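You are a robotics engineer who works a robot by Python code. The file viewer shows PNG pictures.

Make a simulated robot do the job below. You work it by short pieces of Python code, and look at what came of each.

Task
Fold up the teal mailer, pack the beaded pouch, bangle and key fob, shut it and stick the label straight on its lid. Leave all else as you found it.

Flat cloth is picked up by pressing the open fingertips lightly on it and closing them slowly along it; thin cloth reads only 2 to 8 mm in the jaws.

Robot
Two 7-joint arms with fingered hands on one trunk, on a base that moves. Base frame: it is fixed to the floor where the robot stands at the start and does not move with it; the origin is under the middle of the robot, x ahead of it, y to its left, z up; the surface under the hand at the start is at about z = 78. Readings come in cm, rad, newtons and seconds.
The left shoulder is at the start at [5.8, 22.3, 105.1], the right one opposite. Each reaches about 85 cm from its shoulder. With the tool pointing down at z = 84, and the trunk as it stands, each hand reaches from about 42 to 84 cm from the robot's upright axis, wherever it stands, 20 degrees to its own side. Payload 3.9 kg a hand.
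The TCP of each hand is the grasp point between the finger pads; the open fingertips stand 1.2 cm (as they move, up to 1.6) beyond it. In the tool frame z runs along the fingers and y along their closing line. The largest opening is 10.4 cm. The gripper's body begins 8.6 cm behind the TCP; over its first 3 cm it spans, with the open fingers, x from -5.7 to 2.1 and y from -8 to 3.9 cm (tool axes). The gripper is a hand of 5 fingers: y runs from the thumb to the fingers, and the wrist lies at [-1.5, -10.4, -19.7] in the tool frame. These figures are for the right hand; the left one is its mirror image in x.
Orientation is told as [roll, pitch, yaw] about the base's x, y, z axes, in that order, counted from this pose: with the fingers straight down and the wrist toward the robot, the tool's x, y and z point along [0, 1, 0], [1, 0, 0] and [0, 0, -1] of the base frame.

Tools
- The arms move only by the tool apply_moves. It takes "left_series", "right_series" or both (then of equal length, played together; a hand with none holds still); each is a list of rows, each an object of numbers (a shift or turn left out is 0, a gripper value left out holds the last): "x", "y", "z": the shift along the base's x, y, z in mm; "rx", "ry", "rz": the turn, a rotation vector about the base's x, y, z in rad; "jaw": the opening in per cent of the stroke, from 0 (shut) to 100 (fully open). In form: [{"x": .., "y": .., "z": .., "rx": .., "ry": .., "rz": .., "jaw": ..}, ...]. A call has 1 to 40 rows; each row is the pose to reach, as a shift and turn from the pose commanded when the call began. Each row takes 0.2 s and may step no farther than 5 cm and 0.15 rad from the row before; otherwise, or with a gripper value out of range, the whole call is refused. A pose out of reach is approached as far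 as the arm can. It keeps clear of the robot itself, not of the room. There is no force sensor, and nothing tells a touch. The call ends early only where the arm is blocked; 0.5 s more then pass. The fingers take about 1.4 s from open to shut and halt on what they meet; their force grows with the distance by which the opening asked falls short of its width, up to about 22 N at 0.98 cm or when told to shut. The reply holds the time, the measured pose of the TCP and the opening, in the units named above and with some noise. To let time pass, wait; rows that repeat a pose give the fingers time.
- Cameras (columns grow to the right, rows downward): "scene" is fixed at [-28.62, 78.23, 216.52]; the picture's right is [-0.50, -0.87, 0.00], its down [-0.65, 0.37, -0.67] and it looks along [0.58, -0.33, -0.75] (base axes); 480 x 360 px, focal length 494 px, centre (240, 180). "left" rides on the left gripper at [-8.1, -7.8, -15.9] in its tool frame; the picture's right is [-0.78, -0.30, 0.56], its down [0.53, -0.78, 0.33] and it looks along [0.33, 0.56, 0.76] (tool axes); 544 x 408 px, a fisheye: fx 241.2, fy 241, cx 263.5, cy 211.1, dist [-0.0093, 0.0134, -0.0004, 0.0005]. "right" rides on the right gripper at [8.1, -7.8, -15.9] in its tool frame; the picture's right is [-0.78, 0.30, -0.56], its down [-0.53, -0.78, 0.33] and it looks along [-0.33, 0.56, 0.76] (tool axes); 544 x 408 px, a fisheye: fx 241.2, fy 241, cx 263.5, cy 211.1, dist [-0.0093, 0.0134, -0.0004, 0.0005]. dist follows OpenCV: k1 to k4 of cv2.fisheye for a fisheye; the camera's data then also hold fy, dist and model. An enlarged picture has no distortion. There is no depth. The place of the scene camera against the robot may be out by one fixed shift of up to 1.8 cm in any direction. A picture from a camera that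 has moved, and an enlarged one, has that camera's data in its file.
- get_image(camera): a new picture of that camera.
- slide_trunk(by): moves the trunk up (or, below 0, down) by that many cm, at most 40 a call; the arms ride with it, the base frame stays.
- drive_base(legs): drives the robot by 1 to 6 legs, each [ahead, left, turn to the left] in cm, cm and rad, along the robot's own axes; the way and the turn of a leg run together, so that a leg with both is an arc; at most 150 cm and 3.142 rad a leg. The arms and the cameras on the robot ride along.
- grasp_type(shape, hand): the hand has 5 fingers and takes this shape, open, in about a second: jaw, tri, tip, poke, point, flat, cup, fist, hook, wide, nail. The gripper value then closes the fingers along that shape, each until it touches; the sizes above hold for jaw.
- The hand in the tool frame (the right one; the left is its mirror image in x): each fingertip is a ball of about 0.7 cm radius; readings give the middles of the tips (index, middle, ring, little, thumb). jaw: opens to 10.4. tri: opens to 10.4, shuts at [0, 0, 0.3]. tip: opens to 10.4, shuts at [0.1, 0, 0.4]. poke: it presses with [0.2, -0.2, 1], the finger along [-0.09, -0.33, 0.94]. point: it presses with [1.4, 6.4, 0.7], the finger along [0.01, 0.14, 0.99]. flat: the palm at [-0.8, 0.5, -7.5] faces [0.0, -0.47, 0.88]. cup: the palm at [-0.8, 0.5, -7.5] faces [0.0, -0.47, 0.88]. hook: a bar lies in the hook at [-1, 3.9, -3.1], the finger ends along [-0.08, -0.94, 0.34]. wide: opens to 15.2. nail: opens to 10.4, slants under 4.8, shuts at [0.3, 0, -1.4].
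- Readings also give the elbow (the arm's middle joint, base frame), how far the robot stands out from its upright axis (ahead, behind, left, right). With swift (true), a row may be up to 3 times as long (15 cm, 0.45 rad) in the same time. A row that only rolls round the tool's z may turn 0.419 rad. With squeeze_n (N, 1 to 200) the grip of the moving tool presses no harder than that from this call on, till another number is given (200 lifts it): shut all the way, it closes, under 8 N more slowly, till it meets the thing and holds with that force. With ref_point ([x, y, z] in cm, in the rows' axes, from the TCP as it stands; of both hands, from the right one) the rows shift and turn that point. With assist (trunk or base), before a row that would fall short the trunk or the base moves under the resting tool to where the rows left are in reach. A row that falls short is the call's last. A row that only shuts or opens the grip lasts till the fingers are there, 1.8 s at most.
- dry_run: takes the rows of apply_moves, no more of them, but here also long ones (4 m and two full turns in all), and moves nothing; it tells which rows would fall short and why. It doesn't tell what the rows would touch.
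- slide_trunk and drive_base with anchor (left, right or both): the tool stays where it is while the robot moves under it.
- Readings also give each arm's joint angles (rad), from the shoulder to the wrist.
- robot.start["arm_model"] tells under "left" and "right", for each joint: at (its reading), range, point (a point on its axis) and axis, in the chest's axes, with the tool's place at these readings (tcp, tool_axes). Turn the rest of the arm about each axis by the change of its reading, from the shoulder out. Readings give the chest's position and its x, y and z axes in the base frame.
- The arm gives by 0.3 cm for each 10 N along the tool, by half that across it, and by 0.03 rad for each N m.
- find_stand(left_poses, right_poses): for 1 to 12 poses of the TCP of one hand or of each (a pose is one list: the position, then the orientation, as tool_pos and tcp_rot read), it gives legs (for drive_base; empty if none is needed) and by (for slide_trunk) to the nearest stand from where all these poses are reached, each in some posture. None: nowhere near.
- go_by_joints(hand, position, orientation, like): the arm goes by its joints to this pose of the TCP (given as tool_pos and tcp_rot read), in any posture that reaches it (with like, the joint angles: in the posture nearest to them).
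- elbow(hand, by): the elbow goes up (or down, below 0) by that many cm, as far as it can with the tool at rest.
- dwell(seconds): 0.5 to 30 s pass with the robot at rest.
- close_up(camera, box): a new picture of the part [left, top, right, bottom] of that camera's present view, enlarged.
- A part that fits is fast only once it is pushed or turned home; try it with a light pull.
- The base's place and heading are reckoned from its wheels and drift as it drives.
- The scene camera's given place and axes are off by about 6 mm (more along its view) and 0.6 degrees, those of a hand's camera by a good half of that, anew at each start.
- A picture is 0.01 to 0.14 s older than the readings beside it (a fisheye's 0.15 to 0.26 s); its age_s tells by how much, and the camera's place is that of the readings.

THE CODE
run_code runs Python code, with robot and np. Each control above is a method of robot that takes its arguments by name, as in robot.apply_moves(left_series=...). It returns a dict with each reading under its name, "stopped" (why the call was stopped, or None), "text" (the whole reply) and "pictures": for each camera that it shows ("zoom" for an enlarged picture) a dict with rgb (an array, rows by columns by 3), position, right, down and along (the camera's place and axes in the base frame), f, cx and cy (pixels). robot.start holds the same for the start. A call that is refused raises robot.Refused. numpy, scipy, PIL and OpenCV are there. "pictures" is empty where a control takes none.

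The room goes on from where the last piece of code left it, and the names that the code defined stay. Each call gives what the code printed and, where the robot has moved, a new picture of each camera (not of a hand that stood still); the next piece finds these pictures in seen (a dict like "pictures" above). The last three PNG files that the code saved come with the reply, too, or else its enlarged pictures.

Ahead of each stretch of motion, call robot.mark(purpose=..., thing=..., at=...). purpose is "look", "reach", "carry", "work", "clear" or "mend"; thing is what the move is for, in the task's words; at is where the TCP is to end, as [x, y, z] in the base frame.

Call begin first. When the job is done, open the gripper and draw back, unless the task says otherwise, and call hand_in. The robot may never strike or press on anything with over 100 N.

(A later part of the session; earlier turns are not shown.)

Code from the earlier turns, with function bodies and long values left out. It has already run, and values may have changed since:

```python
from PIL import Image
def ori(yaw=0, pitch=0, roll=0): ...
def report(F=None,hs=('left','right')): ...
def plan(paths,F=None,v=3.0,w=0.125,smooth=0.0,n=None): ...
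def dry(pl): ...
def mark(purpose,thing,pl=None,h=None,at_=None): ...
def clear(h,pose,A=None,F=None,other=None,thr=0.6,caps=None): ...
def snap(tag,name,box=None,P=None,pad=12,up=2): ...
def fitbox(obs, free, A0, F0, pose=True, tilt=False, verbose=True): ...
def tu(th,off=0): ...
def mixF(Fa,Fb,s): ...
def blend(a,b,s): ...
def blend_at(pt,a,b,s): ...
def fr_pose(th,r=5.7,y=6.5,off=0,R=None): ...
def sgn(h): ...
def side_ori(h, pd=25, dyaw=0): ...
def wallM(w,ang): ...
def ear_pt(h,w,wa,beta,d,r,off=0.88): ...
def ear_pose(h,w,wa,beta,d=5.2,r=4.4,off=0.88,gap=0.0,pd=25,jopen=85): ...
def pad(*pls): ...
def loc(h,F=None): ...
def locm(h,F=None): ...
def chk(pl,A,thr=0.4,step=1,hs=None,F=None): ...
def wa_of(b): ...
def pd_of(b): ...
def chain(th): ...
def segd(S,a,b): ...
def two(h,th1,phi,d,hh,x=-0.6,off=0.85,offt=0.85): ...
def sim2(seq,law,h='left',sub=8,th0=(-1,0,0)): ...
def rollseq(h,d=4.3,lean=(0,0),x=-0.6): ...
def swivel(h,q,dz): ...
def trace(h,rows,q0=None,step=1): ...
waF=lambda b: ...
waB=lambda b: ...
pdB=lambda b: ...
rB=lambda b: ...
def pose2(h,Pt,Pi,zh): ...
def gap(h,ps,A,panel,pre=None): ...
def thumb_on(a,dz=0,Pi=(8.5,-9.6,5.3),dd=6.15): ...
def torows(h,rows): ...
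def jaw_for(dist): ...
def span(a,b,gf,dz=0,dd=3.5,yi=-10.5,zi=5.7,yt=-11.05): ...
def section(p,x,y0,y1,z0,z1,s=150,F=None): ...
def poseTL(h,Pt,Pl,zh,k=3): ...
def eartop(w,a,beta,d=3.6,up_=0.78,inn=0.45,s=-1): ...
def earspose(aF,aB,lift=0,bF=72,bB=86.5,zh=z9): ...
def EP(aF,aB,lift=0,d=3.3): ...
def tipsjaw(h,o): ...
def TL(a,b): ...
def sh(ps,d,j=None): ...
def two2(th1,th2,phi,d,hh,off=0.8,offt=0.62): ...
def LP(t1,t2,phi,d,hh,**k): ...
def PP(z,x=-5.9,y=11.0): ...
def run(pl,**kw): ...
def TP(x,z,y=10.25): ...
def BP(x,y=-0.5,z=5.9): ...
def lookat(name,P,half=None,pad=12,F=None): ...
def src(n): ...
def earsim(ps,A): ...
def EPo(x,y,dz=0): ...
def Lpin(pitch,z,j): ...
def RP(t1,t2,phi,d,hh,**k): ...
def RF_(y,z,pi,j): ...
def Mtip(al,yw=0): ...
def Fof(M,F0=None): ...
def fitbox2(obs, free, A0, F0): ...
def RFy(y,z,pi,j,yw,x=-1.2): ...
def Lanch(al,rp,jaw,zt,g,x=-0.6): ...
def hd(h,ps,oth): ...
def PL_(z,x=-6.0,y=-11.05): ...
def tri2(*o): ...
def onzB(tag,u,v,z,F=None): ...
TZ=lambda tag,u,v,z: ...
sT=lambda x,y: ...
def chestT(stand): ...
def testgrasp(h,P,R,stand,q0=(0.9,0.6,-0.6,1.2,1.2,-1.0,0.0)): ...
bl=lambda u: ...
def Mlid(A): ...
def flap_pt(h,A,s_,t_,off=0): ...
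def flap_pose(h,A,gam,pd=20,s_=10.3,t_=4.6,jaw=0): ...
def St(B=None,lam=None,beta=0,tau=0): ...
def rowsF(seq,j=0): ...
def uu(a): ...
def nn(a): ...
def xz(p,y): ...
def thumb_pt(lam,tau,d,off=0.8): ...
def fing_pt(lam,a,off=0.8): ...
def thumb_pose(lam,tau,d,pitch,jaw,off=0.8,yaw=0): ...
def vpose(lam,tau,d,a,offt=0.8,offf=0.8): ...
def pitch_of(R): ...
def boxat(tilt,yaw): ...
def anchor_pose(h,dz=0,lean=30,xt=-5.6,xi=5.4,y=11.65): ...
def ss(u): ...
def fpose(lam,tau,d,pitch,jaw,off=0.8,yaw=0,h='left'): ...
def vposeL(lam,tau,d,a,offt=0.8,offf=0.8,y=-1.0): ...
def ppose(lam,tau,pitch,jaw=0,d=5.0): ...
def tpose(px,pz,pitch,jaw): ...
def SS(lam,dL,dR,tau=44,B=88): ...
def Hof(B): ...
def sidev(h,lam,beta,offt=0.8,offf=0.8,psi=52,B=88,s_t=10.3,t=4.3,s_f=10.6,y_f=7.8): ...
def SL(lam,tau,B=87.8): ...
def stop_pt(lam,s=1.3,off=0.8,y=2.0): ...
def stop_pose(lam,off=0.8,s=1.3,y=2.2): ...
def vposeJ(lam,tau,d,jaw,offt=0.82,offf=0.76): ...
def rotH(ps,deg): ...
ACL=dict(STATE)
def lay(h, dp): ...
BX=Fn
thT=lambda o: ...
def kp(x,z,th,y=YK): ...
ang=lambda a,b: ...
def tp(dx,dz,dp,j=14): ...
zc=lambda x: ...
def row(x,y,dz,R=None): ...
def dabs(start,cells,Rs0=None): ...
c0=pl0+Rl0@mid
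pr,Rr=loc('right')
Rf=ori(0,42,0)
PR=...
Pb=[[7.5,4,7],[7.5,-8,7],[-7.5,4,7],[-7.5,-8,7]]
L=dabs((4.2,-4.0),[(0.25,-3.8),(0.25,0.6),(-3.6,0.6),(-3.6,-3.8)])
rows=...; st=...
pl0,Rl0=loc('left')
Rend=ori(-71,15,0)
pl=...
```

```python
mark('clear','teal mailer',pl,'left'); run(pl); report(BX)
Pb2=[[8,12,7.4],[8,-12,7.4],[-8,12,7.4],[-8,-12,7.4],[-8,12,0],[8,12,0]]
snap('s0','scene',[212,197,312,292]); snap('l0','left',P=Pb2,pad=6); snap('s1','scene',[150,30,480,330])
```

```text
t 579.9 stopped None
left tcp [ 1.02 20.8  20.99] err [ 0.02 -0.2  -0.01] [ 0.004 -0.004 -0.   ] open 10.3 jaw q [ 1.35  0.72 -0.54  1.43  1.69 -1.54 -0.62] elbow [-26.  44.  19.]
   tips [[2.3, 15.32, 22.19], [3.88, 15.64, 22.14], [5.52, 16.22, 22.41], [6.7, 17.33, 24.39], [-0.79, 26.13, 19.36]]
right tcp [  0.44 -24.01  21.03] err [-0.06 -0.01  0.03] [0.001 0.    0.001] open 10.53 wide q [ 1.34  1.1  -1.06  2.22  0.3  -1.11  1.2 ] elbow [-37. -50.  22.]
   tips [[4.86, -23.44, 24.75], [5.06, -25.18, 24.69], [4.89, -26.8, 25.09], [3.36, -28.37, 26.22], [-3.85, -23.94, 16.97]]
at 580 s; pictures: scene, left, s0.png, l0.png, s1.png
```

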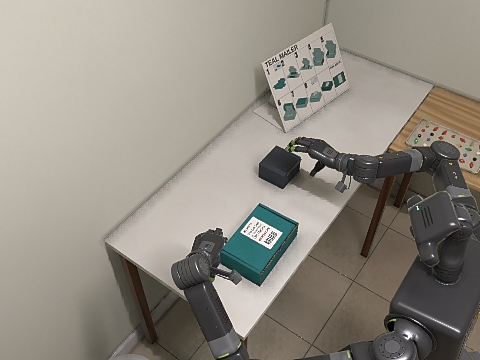

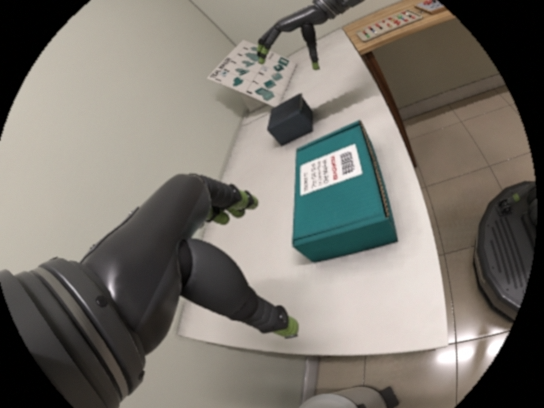

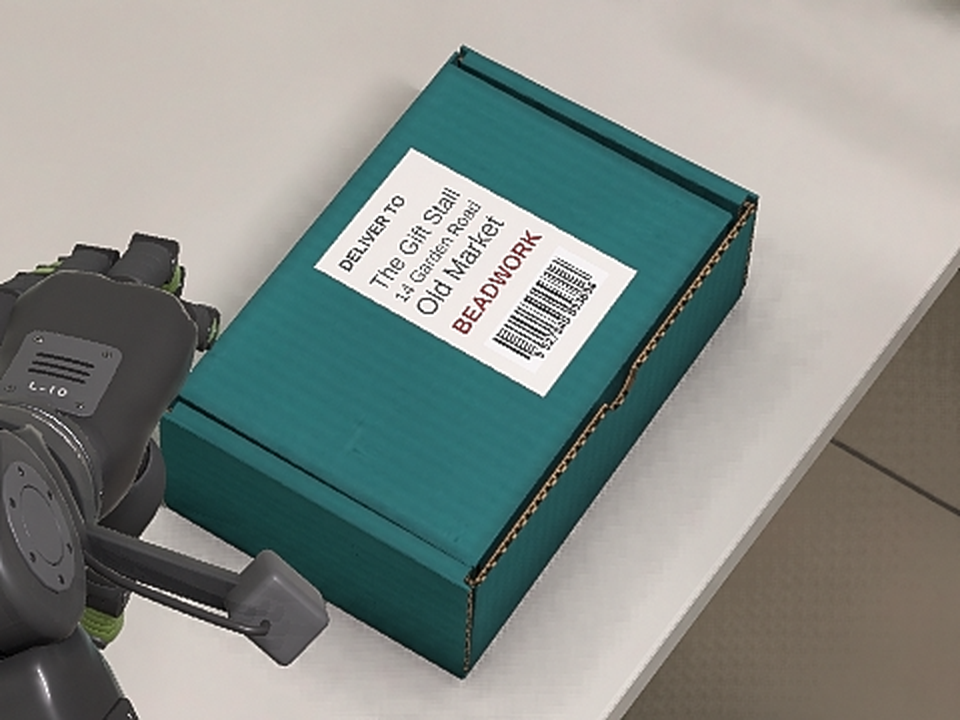

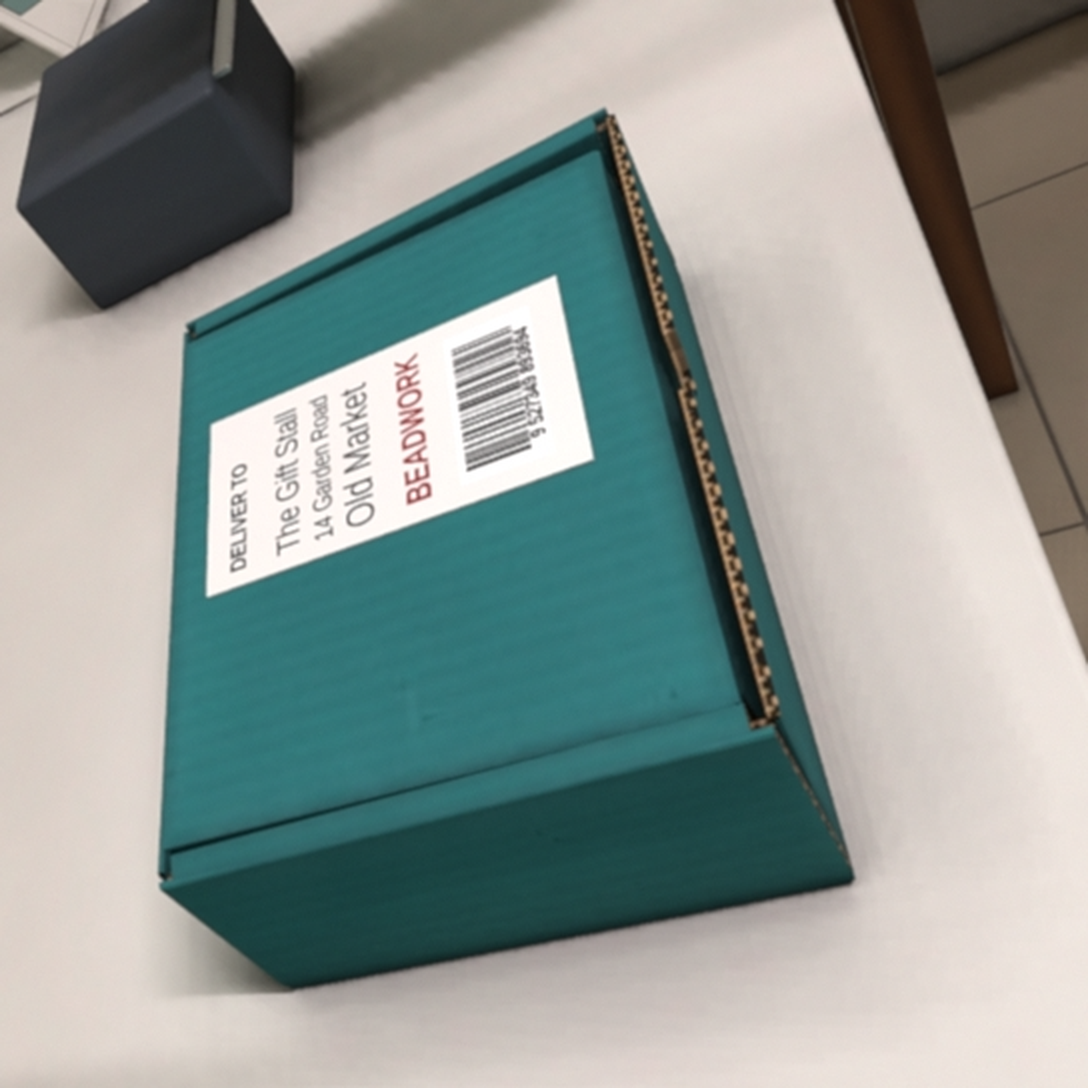

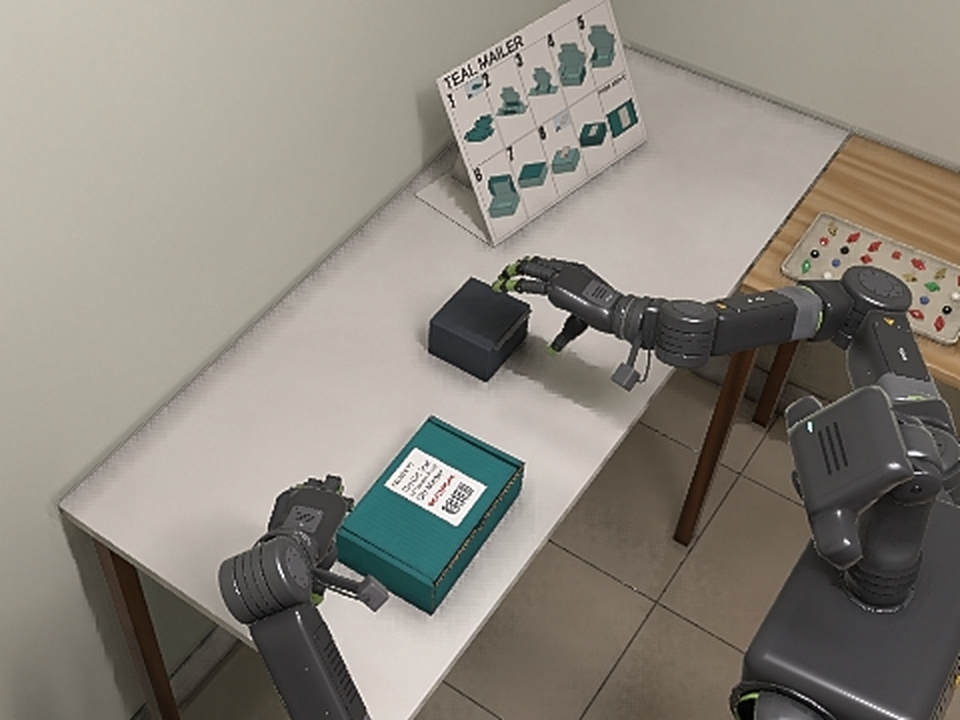

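```python
obs=[('s0','oR',2,462,45),('s0','oR',3,758,197),('s0','oL',3,466,585),('s0','oL',0,463,680),('s0','oR',0,746,293),
     ('l0','oR',3,605,109),('l0','oR',2,187,323),('l0','oL',2,160,886),('l0','oL',3,774,727),('l0','oL',0,854,879),('l0','oL',1,292,990)]
_,Fn=fitbox(obs,[],ACL,BX,verbose=False)
for tag,C in (('s0',[(315,267),(411,148),(637,272),(545,396)]),('l0',[(206,597),(211,423),(556,275),(594,459)])):
    P=np.array([onzB(tag,u,v,z,Fn) for (u,v),z in zip(C,(7.4,7.4,7.2,7.2))]); d=(P[0]-P[3])+(P[1]-P[2]); e=(P[0]-P[1])+(P[3]-P[2])
    print(tag,P[:,:2].round(2).tolist(),'centre',P.mean(0)[:2].round(2),'angle',np.degrees(np.arctan2(d[1],d[0])).round(1),np.degrees(np.arctan2(-e[0],e[1])).round(1))
x,e=tri2(('s0',733,216),('l0',598,150)); print('lid front right',Fn.l(x).round(2),e)
a=Image.fromarray(robot.start['pictures']['scene']['rgb']); b=Image.fromarray(robot.get_image(camera='scene')['pictures']['scene']['rgb'])
im=Image.new('RGB',(960,1440)); im.paste(a.resize((960,720),Image.LANCZOS),(0,0)); im.paste(b.resize((960,720),Image.LANCZOS),(0,720)); im.save('cmp.png')
snap('l2','left',P=[[6.3,2.5,7.4],[6.3,-6,7.4],[-6,2.5,7.2],[-6,-6,7.2]],pad=2)
```

```text
pose in T [ 13.6  -27.84  -0.09] 1.7 tilt [-0.  0.] {}
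s0 [[6.25, 2.28], [6.34, -5.32], [-5.17, -5.27], [-5.24, 2.25]] centre [ 0.55 -1.52] angle -0.1 0.6
l0 [[6.2, 1.96], [6.23, -5.72], [-5.24, -5.5], [-5.28, 2.09]] centre [ 0.48 -1.79] angle -0.9 0.2
lid front right [ -7.1  -10.06   7.28] [0. 0.]
at 580 s; pictures: cmp.png, l2.png
```

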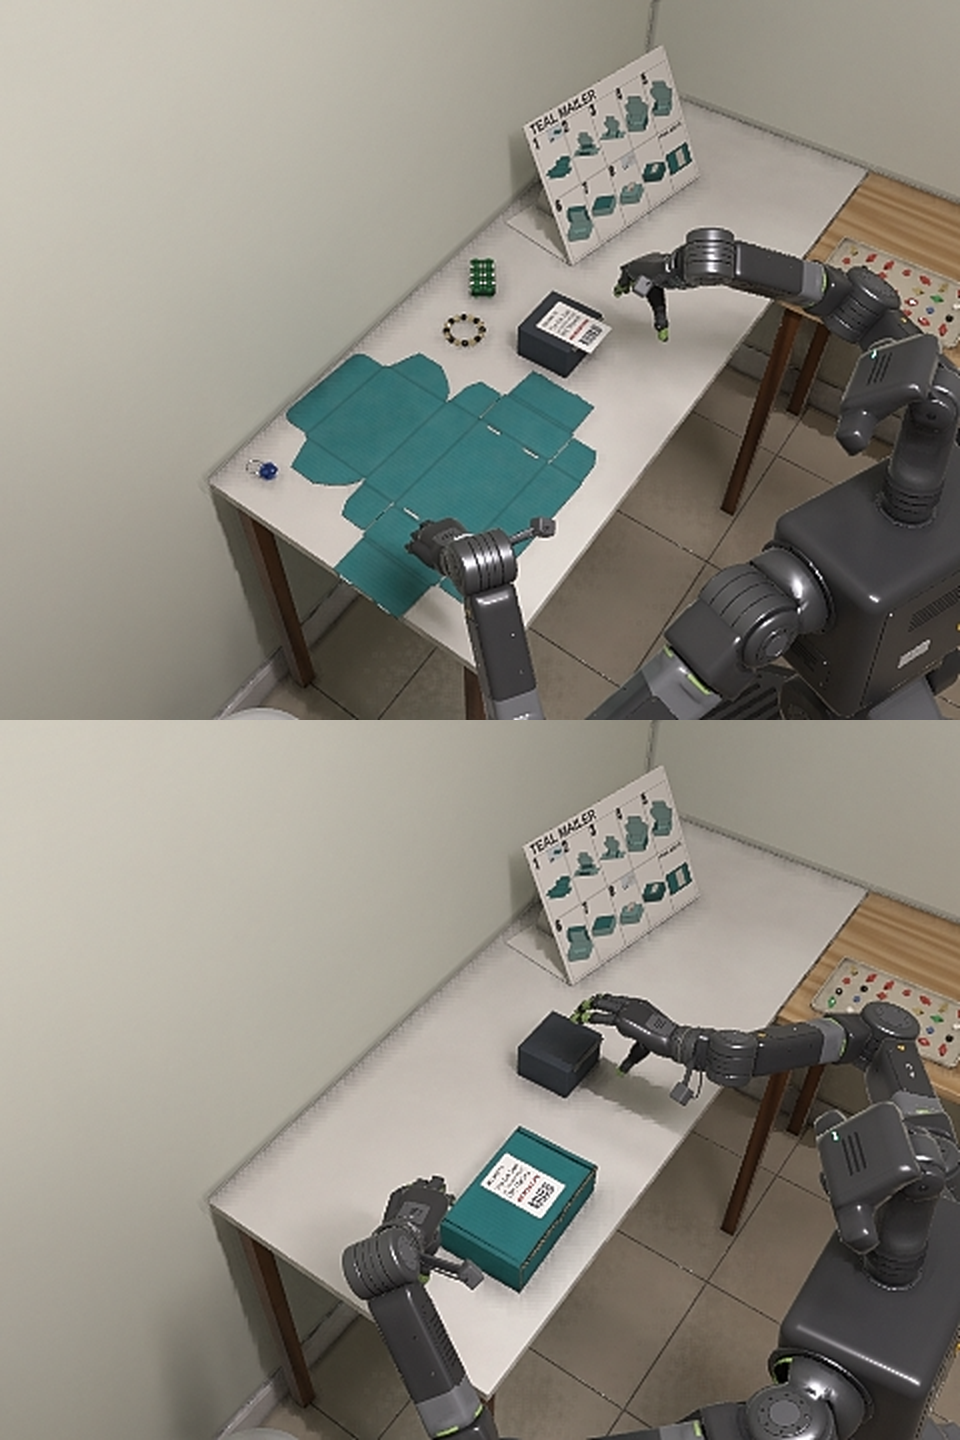

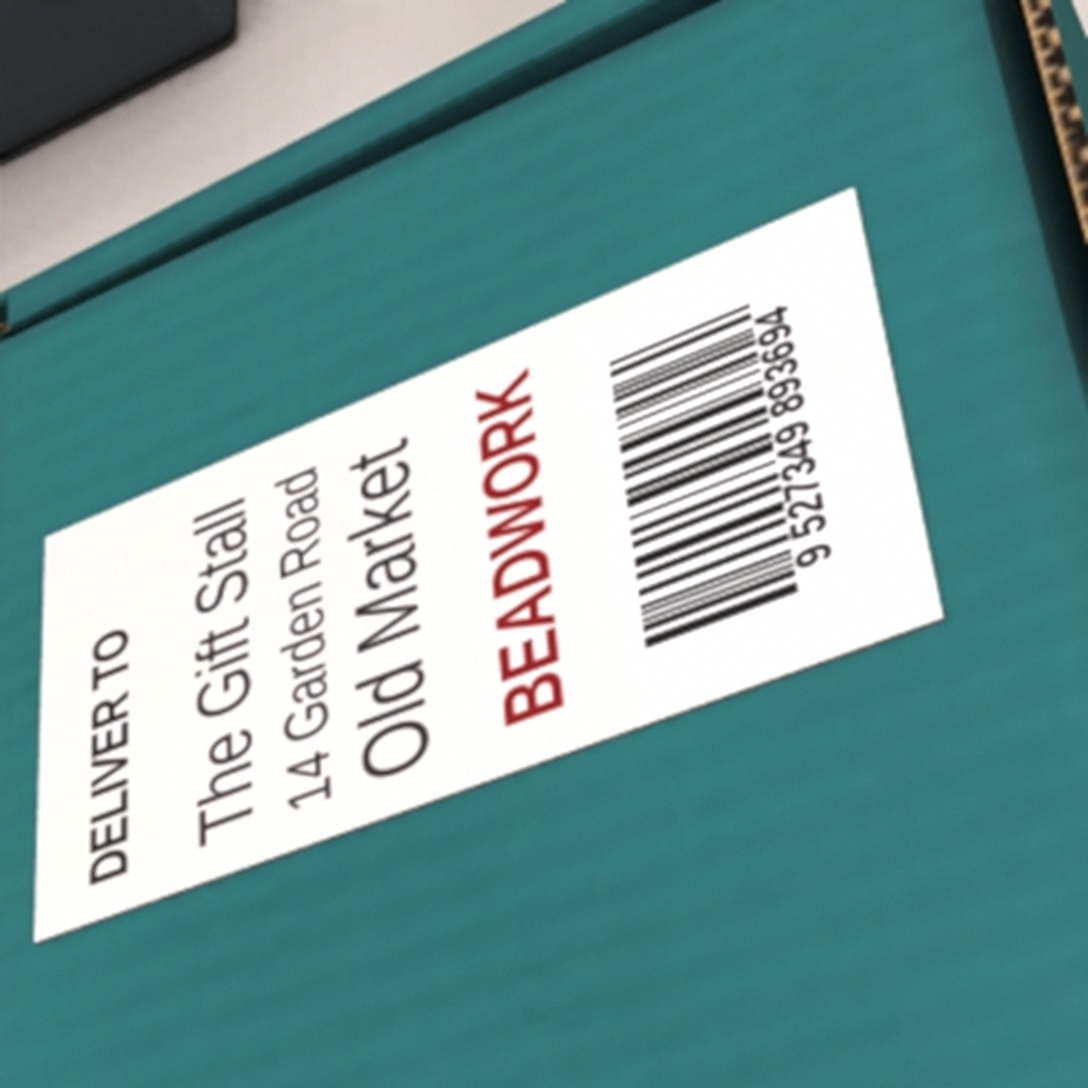

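Request:
hand_in()

```text
Handed in.
```

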